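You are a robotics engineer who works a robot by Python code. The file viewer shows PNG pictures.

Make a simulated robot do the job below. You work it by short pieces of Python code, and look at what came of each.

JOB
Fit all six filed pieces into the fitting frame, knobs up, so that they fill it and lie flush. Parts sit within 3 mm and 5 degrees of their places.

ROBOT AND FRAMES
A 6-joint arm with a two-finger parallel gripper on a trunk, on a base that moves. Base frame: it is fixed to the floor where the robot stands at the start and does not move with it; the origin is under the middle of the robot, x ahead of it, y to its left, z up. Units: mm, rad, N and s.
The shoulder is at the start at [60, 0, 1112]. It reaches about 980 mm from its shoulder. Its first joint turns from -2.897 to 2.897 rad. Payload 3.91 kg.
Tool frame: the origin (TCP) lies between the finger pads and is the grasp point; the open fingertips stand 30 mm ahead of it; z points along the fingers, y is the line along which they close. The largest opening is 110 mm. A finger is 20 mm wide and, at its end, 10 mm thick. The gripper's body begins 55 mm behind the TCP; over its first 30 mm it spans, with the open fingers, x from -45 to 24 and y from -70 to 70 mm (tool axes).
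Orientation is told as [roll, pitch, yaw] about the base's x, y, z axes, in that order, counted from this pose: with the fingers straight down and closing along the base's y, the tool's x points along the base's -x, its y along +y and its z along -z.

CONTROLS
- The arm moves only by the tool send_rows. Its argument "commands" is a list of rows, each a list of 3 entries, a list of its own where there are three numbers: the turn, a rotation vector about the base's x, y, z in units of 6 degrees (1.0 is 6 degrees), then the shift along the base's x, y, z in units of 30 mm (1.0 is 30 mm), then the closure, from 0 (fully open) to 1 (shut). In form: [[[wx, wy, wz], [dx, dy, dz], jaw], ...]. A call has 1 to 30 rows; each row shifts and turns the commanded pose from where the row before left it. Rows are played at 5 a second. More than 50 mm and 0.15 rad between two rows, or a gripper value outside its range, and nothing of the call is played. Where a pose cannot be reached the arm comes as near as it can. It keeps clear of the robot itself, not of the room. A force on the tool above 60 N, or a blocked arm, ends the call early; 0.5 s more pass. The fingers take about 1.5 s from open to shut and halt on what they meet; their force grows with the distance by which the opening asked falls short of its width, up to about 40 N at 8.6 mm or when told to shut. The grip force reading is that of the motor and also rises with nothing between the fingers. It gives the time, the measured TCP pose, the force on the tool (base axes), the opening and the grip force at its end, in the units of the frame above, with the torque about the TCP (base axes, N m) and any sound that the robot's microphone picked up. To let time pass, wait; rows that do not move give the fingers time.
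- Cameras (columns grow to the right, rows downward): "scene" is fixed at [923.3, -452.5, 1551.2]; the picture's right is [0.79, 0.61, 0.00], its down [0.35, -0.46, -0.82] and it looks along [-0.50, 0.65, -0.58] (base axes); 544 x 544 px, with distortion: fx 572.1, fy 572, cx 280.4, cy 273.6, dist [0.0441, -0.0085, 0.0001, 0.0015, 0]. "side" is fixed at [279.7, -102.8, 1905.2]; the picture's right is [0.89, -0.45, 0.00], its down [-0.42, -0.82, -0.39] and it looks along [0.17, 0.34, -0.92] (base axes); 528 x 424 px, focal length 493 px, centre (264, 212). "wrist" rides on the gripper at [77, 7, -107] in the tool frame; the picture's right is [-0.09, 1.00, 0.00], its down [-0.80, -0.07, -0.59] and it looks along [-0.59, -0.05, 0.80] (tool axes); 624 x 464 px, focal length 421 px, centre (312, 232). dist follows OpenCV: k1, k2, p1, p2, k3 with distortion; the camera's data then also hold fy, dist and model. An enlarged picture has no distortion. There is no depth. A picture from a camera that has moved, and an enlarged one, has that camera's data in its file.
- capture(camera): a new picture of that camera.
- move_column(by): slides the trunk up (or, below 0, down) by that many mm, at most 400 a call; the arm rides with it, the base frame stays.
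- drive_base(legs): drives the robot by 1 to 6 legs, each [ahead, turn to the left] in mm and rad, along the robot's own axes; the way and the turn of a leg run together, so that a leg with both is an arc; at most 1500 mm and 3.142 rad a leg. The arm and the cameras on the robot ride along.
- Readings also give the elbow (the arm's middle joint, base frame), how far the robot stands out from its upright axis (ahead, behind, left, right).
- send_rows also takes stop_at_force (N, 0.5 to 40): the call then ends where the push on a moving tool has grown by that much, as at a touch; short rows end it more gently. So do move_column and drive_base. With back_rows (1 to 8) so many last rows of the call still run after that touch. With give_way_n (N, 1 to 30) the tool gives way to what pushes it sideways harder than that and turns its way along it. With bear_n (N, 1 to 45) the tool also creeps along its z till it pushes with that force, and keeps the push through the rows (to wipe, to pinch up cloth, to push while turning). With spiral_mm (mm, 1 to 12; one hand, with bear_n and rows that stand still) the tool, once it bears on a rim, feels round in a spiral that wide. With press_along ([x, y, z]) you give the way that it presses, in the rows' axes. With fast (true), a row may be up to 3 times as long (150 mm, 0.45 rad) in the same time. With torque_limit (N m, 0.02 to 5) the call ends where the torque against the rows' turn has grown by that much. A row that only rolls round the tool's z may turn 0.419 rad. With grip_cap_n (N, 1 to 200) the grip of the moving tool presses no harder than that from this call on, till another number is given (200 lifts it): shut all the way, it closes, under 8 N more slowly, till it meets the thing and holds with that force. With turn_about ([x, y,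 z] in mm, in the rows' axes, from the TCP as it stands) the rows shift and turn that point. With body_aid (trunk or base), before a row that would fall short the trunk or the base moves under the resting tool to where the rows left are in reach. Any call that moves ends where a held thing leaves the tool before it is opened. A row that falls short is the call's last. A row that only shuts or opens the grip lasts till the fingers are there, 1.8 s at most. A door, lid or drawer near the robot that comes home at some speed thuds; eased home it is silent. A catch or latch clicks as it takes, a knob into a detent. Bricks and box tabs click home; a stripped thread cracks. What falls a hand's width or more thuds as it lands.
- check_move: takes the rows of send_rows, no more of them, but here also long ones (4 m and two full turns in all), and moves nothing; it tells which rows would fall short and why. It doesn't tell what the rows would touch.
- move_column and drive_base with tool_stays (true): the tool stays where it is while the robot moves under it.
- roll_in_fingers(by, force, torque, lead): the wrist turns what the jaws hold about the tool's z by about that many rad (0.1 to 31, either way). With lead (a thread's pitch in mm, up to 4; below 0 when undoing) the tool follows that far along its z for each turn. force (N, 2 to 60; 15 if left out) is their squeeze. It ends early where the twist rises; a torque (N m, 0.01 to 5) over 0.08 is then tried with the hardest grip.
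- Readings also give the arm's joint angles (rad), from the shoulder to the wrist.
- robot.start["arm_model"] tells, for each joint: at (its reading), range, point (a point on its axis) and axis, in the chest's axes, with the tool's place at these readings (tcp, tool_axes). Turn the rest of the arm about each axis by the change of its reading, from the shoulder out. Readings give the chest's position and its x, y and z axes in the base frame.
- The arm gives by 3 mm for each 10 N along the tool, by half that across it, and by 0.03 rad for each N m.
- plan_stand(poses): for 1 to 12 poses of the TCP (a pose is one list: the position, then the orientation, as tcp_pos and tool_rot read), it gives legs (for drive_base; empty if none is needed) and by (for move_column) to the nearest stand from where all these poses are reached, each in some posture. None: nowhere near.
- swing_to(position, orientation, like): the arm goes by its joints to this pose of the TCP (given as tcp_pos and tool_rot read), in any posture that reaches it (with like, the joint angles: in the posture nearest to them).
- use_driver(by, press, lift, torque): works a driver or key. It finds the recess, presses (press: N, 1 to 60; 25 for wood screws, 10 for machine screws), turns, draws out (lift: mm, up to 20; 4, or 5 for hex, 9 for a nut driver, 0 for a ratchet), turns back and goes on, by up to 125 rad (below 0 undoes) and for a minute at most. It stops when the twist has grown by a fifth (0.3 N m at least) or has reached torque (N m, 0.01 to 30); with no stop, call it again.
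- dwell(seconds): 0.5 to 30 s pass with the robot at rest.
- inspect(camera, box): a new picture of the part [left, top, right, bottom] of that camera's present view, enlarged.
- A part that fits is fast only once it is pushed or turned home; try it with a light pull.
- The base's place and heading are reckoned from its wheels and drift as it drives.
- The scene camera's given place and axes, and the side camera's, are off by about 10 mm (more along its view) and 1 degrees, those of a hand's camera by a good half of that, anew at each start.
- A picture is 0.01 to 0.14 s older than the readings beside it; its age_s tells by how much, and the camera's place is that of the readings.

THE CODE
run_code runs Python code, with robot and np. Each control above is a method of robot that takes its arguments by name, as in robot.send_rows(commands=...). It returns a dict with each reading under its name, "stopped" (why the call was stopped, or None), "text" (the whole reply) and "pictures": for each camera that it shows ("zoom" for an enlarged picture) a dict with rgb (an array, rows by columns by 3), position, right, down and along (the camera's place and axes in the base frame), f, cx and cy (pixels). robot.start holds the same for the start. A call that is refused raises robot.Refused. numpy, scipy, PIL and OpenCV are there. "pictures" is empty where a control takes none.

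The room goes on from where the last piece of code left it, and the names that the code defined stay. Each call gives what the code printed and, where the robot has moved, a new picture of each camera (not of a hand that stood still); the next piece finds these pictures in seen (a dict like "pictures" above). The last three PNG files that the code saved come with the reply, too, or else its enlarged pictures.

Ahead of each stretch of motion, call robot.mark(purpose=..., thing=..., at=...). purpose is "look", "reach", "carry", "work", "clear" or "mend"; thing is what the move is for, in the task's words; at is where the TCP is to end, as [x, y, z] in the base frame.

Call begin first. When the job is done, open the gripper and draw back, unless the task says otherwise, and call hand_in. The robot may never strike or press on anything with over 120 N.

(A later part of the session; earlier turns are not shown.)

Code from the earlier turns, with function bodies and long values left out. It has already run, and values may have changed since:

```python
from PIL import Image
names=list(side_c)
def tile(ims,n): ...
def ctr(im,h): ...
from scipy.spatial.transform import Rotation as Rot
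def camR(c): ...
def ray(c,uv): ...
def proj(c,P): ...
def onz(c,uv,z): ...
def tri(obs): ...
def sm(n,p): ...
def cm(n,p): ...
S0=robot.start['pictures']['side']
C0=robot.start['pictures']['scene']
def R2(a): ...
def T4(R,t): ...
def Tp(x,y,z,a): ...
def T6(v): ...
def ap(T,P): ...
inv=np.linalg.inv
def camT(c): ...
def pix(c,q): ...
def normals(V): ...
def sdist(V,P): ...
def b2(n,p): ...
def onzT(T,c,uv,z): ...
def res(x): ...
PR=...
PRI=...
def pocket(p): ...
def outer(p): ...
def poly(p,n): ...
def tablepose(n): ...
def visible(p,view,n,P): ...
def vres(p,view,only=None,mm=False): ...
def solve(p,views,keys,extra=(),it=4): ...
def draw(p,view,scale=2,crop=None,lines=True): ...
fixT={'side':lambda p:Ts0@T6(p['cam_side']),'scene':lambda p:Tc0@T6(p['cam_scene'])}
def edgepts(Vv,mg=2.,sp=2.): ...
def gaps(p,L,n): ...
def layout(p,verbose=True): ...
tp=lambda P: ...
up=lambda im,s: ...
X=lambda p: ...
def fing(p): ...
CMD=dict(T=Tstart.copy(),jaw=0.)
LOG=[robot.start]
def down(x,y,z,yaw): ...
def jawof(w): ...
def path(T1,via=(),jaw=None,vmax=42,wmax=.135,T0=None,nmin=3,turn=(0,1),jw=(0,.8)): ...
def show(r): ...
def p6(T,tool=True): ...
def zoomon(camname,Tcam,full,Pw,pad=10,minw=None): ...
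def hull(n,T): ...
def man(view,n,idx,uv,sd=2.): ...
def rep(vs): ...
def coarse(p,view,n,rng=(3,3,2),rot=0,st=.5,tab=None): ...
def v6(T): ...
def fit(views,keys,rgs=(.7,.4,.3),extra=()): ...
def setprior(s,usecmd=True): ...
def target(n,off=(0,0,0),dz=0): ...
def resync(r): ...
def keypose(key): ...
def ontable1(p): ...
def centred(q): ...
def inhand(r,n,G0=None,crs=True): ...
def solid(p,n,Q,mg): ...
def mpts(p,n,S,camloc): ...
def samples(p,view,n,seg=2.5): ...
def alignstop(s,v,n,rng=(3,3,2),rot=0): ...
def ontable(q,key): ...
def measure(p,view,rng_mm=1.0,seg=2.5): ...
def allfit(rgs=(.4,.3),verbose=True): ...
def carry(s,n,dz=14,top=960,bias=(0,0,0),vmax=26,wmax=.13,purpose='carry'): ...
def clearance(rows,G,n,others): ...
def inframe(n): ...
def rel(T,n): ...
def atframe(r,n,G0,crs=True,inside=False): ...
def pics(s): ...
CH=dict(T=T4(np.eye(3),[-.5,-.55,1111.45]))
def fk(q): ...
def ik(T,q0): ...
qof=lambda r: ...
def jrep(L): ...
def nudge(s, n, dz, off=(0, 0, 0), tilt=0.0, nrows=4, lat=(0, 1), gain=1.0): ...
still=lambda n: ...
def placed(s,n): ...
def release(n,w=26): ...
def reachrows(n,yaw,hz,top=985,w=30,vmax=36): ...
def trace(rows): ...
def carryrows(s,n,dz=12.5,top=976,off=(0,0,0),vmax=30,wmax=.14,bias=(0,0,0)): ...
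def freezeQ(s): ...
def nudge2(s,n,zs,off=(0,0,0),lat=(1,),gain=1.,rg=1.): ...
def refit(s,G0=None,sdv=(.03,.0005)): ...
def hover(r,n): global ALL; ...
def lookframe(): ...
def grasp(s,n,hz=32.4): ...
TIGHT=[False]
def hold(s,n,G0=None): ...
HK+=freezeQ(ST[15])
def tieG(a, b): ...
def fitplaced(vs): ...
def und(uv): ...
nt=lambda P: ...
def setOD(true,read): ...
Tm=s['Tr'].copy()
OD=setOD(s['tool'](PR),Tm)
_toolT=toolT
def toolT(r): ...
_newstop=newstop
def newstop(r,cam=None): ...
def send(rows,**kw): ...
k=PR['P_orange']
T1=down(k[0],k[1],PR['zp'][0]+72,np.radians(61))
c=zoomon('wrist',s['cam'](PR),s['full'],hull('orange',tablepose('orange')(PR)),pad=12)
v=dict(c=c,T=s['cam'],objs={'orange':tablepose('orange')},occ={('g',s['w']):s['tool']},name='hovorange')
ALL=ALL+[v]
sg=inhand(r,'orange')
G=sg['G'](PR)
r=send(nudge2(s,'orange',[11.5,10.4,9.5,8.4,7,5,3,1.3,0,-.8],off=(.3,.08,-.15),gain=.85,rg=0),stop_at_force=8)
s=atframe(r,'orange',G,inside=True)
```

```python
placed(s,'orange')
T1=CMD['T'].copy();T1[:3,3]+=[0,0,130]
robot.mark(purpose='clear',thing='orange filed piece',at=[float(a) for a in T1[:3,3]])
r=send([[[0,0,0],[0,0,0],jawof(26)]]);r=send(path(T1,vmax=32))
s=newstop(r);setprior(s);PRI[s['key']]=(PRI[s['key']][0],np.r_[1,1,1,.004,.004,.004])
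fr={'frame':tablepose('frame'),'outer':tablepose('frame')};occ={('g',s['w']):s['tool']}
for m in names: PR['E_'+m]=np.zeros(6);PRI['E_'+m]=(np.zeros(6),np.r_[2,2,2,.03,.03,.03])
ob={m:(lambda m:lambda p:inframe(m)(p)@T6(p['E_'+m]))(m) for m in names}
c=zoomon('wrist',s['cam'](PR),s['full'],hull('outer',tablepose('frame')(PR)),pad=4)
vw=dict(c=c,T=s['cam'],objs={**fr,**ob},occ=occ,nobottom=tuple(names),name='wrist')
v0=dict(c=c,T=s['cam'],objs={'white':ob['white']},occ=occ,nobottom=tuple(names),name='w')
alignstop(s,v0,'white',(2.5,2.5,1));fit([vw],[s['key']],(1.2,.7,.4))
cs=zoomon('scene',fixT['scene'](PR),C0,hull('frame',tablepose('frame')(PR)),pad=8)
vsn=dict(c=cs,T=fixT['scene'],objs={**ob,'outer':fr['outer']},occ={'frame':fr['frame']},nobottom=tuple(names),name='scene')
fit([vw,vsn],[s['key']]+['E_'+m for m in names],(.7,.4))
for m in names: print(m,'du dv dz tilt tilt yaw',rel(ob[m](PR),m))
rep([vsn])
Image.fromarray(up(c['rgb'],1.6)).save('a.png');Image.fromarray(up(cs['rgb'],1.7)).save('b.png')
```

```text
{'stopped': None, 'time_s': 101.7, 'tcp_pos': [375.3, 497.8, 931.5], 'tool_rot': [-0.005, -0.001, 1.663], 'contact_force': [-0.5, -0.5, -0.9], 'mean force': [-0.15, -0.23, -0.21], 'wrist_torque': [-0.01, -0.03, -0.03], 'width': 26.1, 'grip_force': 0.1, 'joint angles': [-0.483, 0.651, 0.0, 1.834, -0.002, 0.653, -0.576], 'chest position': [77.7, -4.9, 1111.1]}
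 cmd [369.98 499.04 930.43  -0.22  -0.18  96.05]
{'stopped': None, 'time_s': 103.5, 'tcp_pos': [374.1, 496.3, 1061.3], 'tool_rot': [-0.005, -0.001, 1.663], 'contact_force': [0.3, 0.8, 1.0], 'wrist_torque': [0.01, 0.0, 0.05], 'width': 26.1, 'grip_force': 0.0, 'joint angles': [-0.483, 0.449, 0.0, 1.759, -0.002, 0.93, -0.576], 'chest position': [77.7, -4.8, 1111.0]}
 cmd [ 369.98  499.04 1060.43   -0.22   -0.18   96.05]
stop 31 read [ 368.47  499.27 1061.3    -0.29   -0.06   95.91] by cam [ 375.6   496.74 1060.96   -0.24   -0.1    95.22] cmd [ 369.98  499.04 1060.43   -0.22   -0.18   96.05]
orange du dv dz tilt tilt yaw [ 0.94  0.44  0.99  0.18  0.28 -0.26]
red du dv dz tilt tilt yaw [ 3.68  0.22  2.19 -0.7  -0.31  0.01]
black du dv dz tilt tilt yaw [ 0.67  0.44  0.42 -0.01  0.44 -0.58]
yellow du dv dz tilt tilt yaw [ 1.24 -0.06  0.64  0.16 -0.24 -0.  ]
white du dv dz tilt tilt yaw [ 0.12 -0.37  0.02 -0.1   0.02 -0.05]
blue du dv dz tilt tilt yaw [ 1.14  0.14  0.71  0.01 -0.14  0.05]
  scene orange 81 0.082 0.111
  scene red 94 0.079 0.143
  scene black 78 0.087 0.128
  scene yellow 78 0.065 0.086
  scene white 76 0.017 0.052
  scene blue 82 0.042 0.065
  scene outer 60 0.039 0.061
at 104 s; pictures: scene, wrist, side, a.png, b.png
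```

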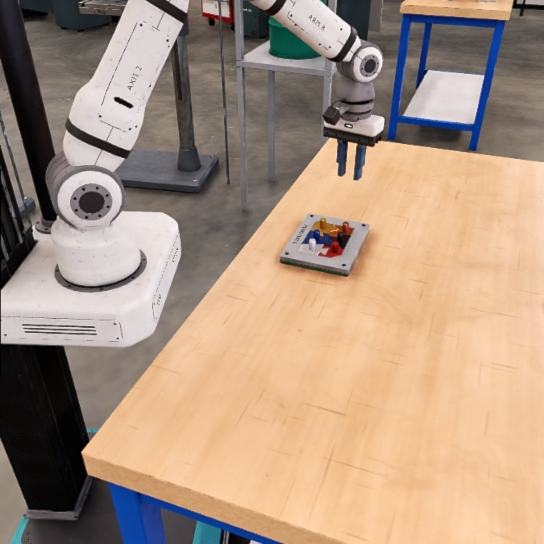

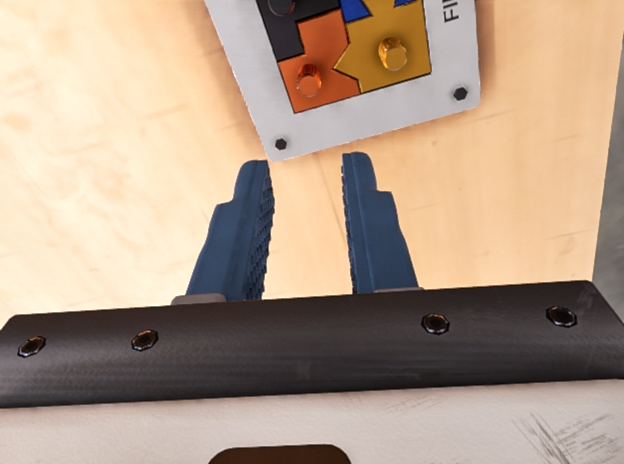

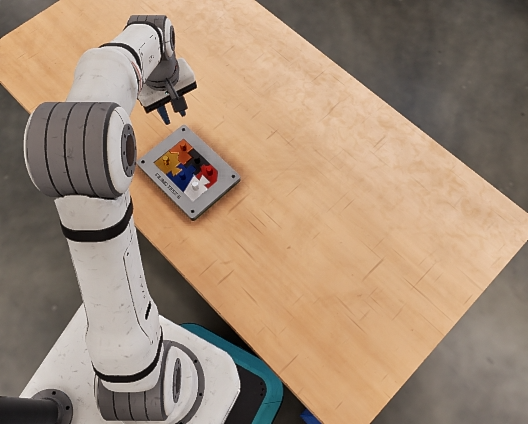

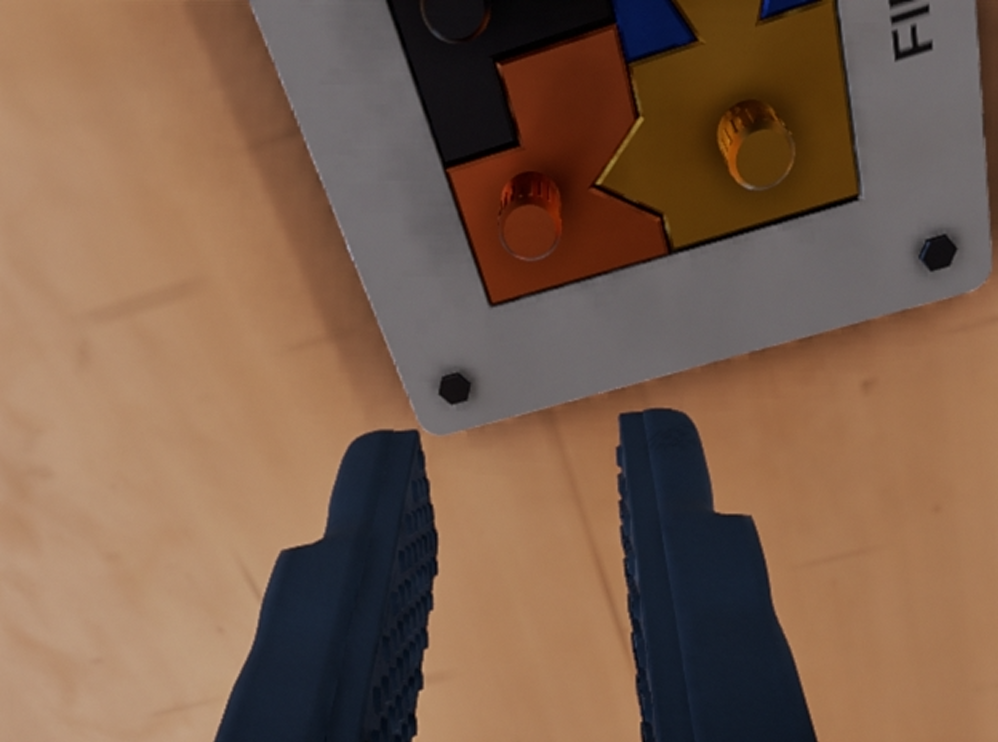

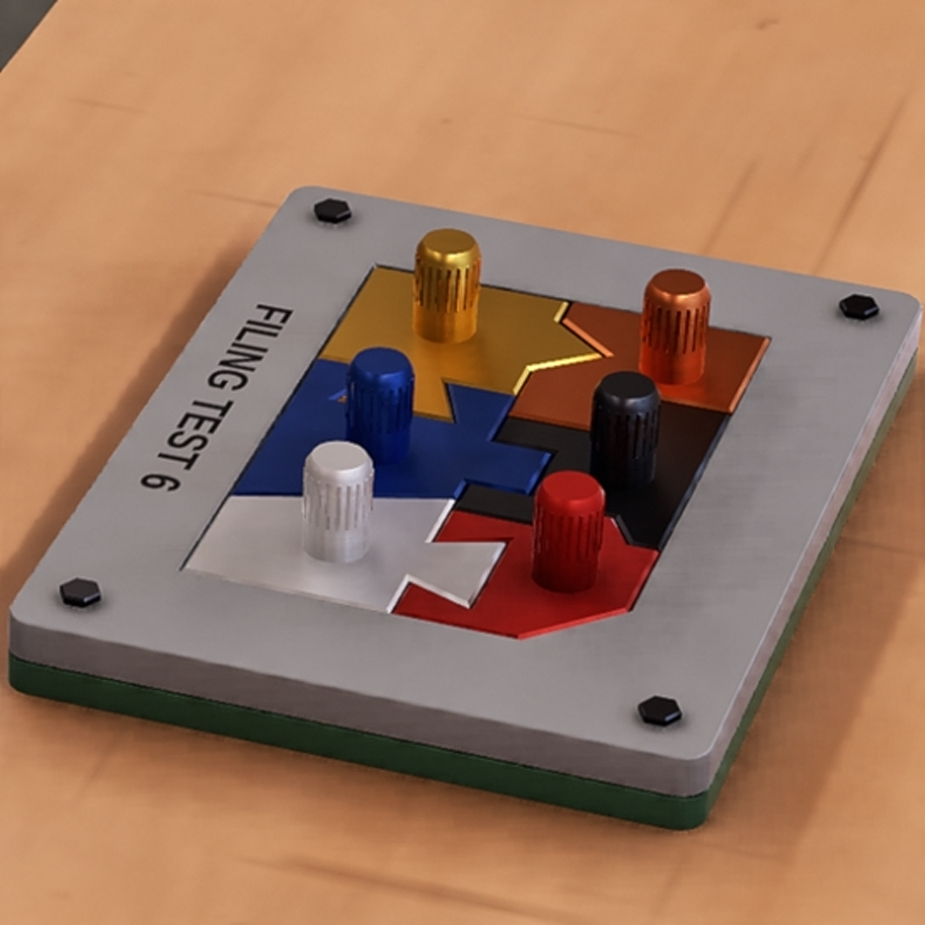

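```python
for m in names: PR['E_'+m]=np.zeros(6)
PR[s['key']]=PRI[s['key']][0].copy()
c=robot.inspect(camera='wrist',box=[215,0,485,200])['pictures']['zoom']
vw=dict(c=c,T=s['cam'],objs={**fr,**ob},occ=occ,nobottom=tuple(names),name='wrist')
v0=dict(c=c,T=s['cam'],objs={'yellow':ob['yellow']},occ=occ,nobottom=tuple(names),name='w')
print(alignstop(s,v0,'yellow',(2.5,2.5,1)));fit([vw],[s['key']],(.7,.4,.3))
cd=zoomon('side',fixT['side'](PR),S0,hull('frame',tablepose('frame')(PR)),pad=6)
vsd=dict(c=cd,T=fixT['side'],objs=dict(ob),occ={'frame':fr['frame']},nobottom=tuple(names),name='side')
sd=fit([vw,vsn,vsd],[s['key']]+['E_'+m for m in names],(.7,.4))
for m in names: print(m,'du dv dz tilt tilt yaw',rel(ob[m](PR),m),'sd',sd['E_'+m][:3])
rep([vw,vsn,vsd])
Image.fromarray(up(cd['rgb'],2)).save('a.png');Image.fromarray(draw(PR,vsd,2,lines=False)).save('b.png')
```

```text
[ 0.5 -0.5  0.   0. ]
orange du dv dz tilt tilt yaw [-0.17  0.11  0.25  0.04  0.11 -0.35] sd [0.036 0.028 0.041]
red du dv dz tilt tilt yaw [ 0.74 -0.29  0.35 -0.2  -0.19 -0.51] sd [0.06  0.035 0.05 ]
black du dv dz tilt tilt yaw [ 0.46  0.23  0.22 -0.17  0.19 -0.27] sd [0.045 0.029 0.046]
yellow du dv dz tilt tilt yaw [ 0.22 -0.34  0.05  0.13 -0.08  0.11] sd [0.036 0.026 0.04 ]
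white du dv dz tilt tilt yaw [ 0.4  -0.31  0.19 -0.04  0.1  -0.11] sd [0.049 0.026 0.043]
blue du dv dz tilt tilt yaw [-0.2  -0.28 -0.14  0.04  0.09 -0.11] sd [0.051 0.029 0.046]
  wrist frame 64 0.055 0.084
  wrist outer 49 0.04 0.078
  wrist orange 99 0.036 0.113
  wrist black 42 0.092 0.144
  wrist yellow 85 0.04 0.073
  wrist blue 13 0.093 0.092
  scene orange 79 0.07 0.122
  scene red 94 0.105 0.194
  scene black 75 0.115 0.135
  scene yellow 75 0.065 0.078
  scene white 85 0.018 0.063
  scene blue 83 0.061 0.09
  scene outer 60 0.039 0.061
  side orange 84 0.05 0.181
  side red 74 0.112 0.243
  side black 88 0.178 0.244
  side yellow 75 0.101 0.119
  side white 82 0.066 0.087
  side blue 92 0.19 0.19
at 104 s; pictures: a.png, b.png
```

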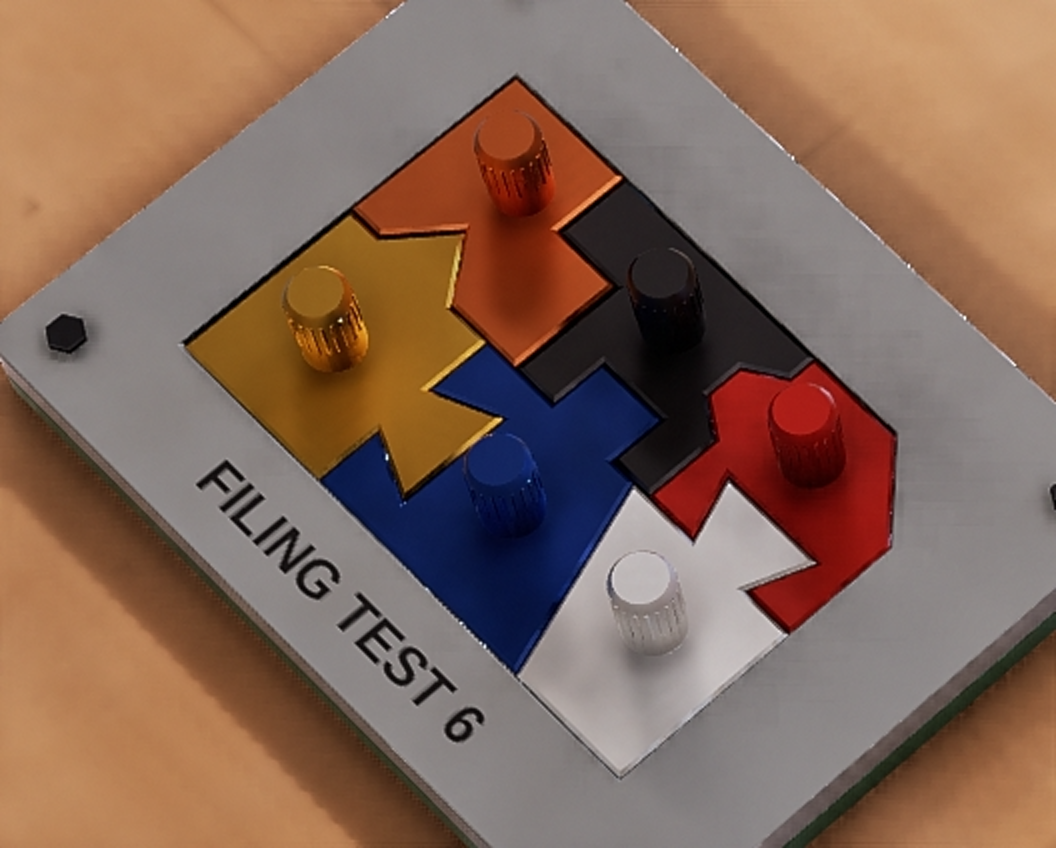

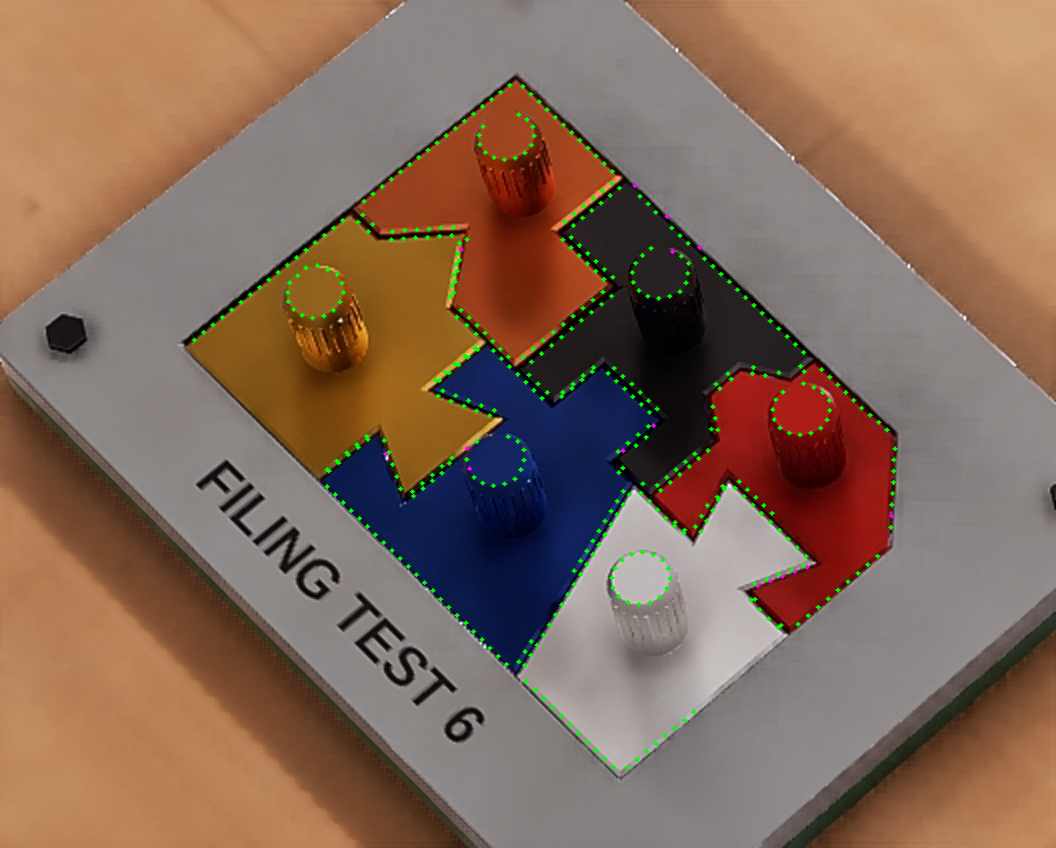

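Request:
hand_in()

```text
Handed in.
```

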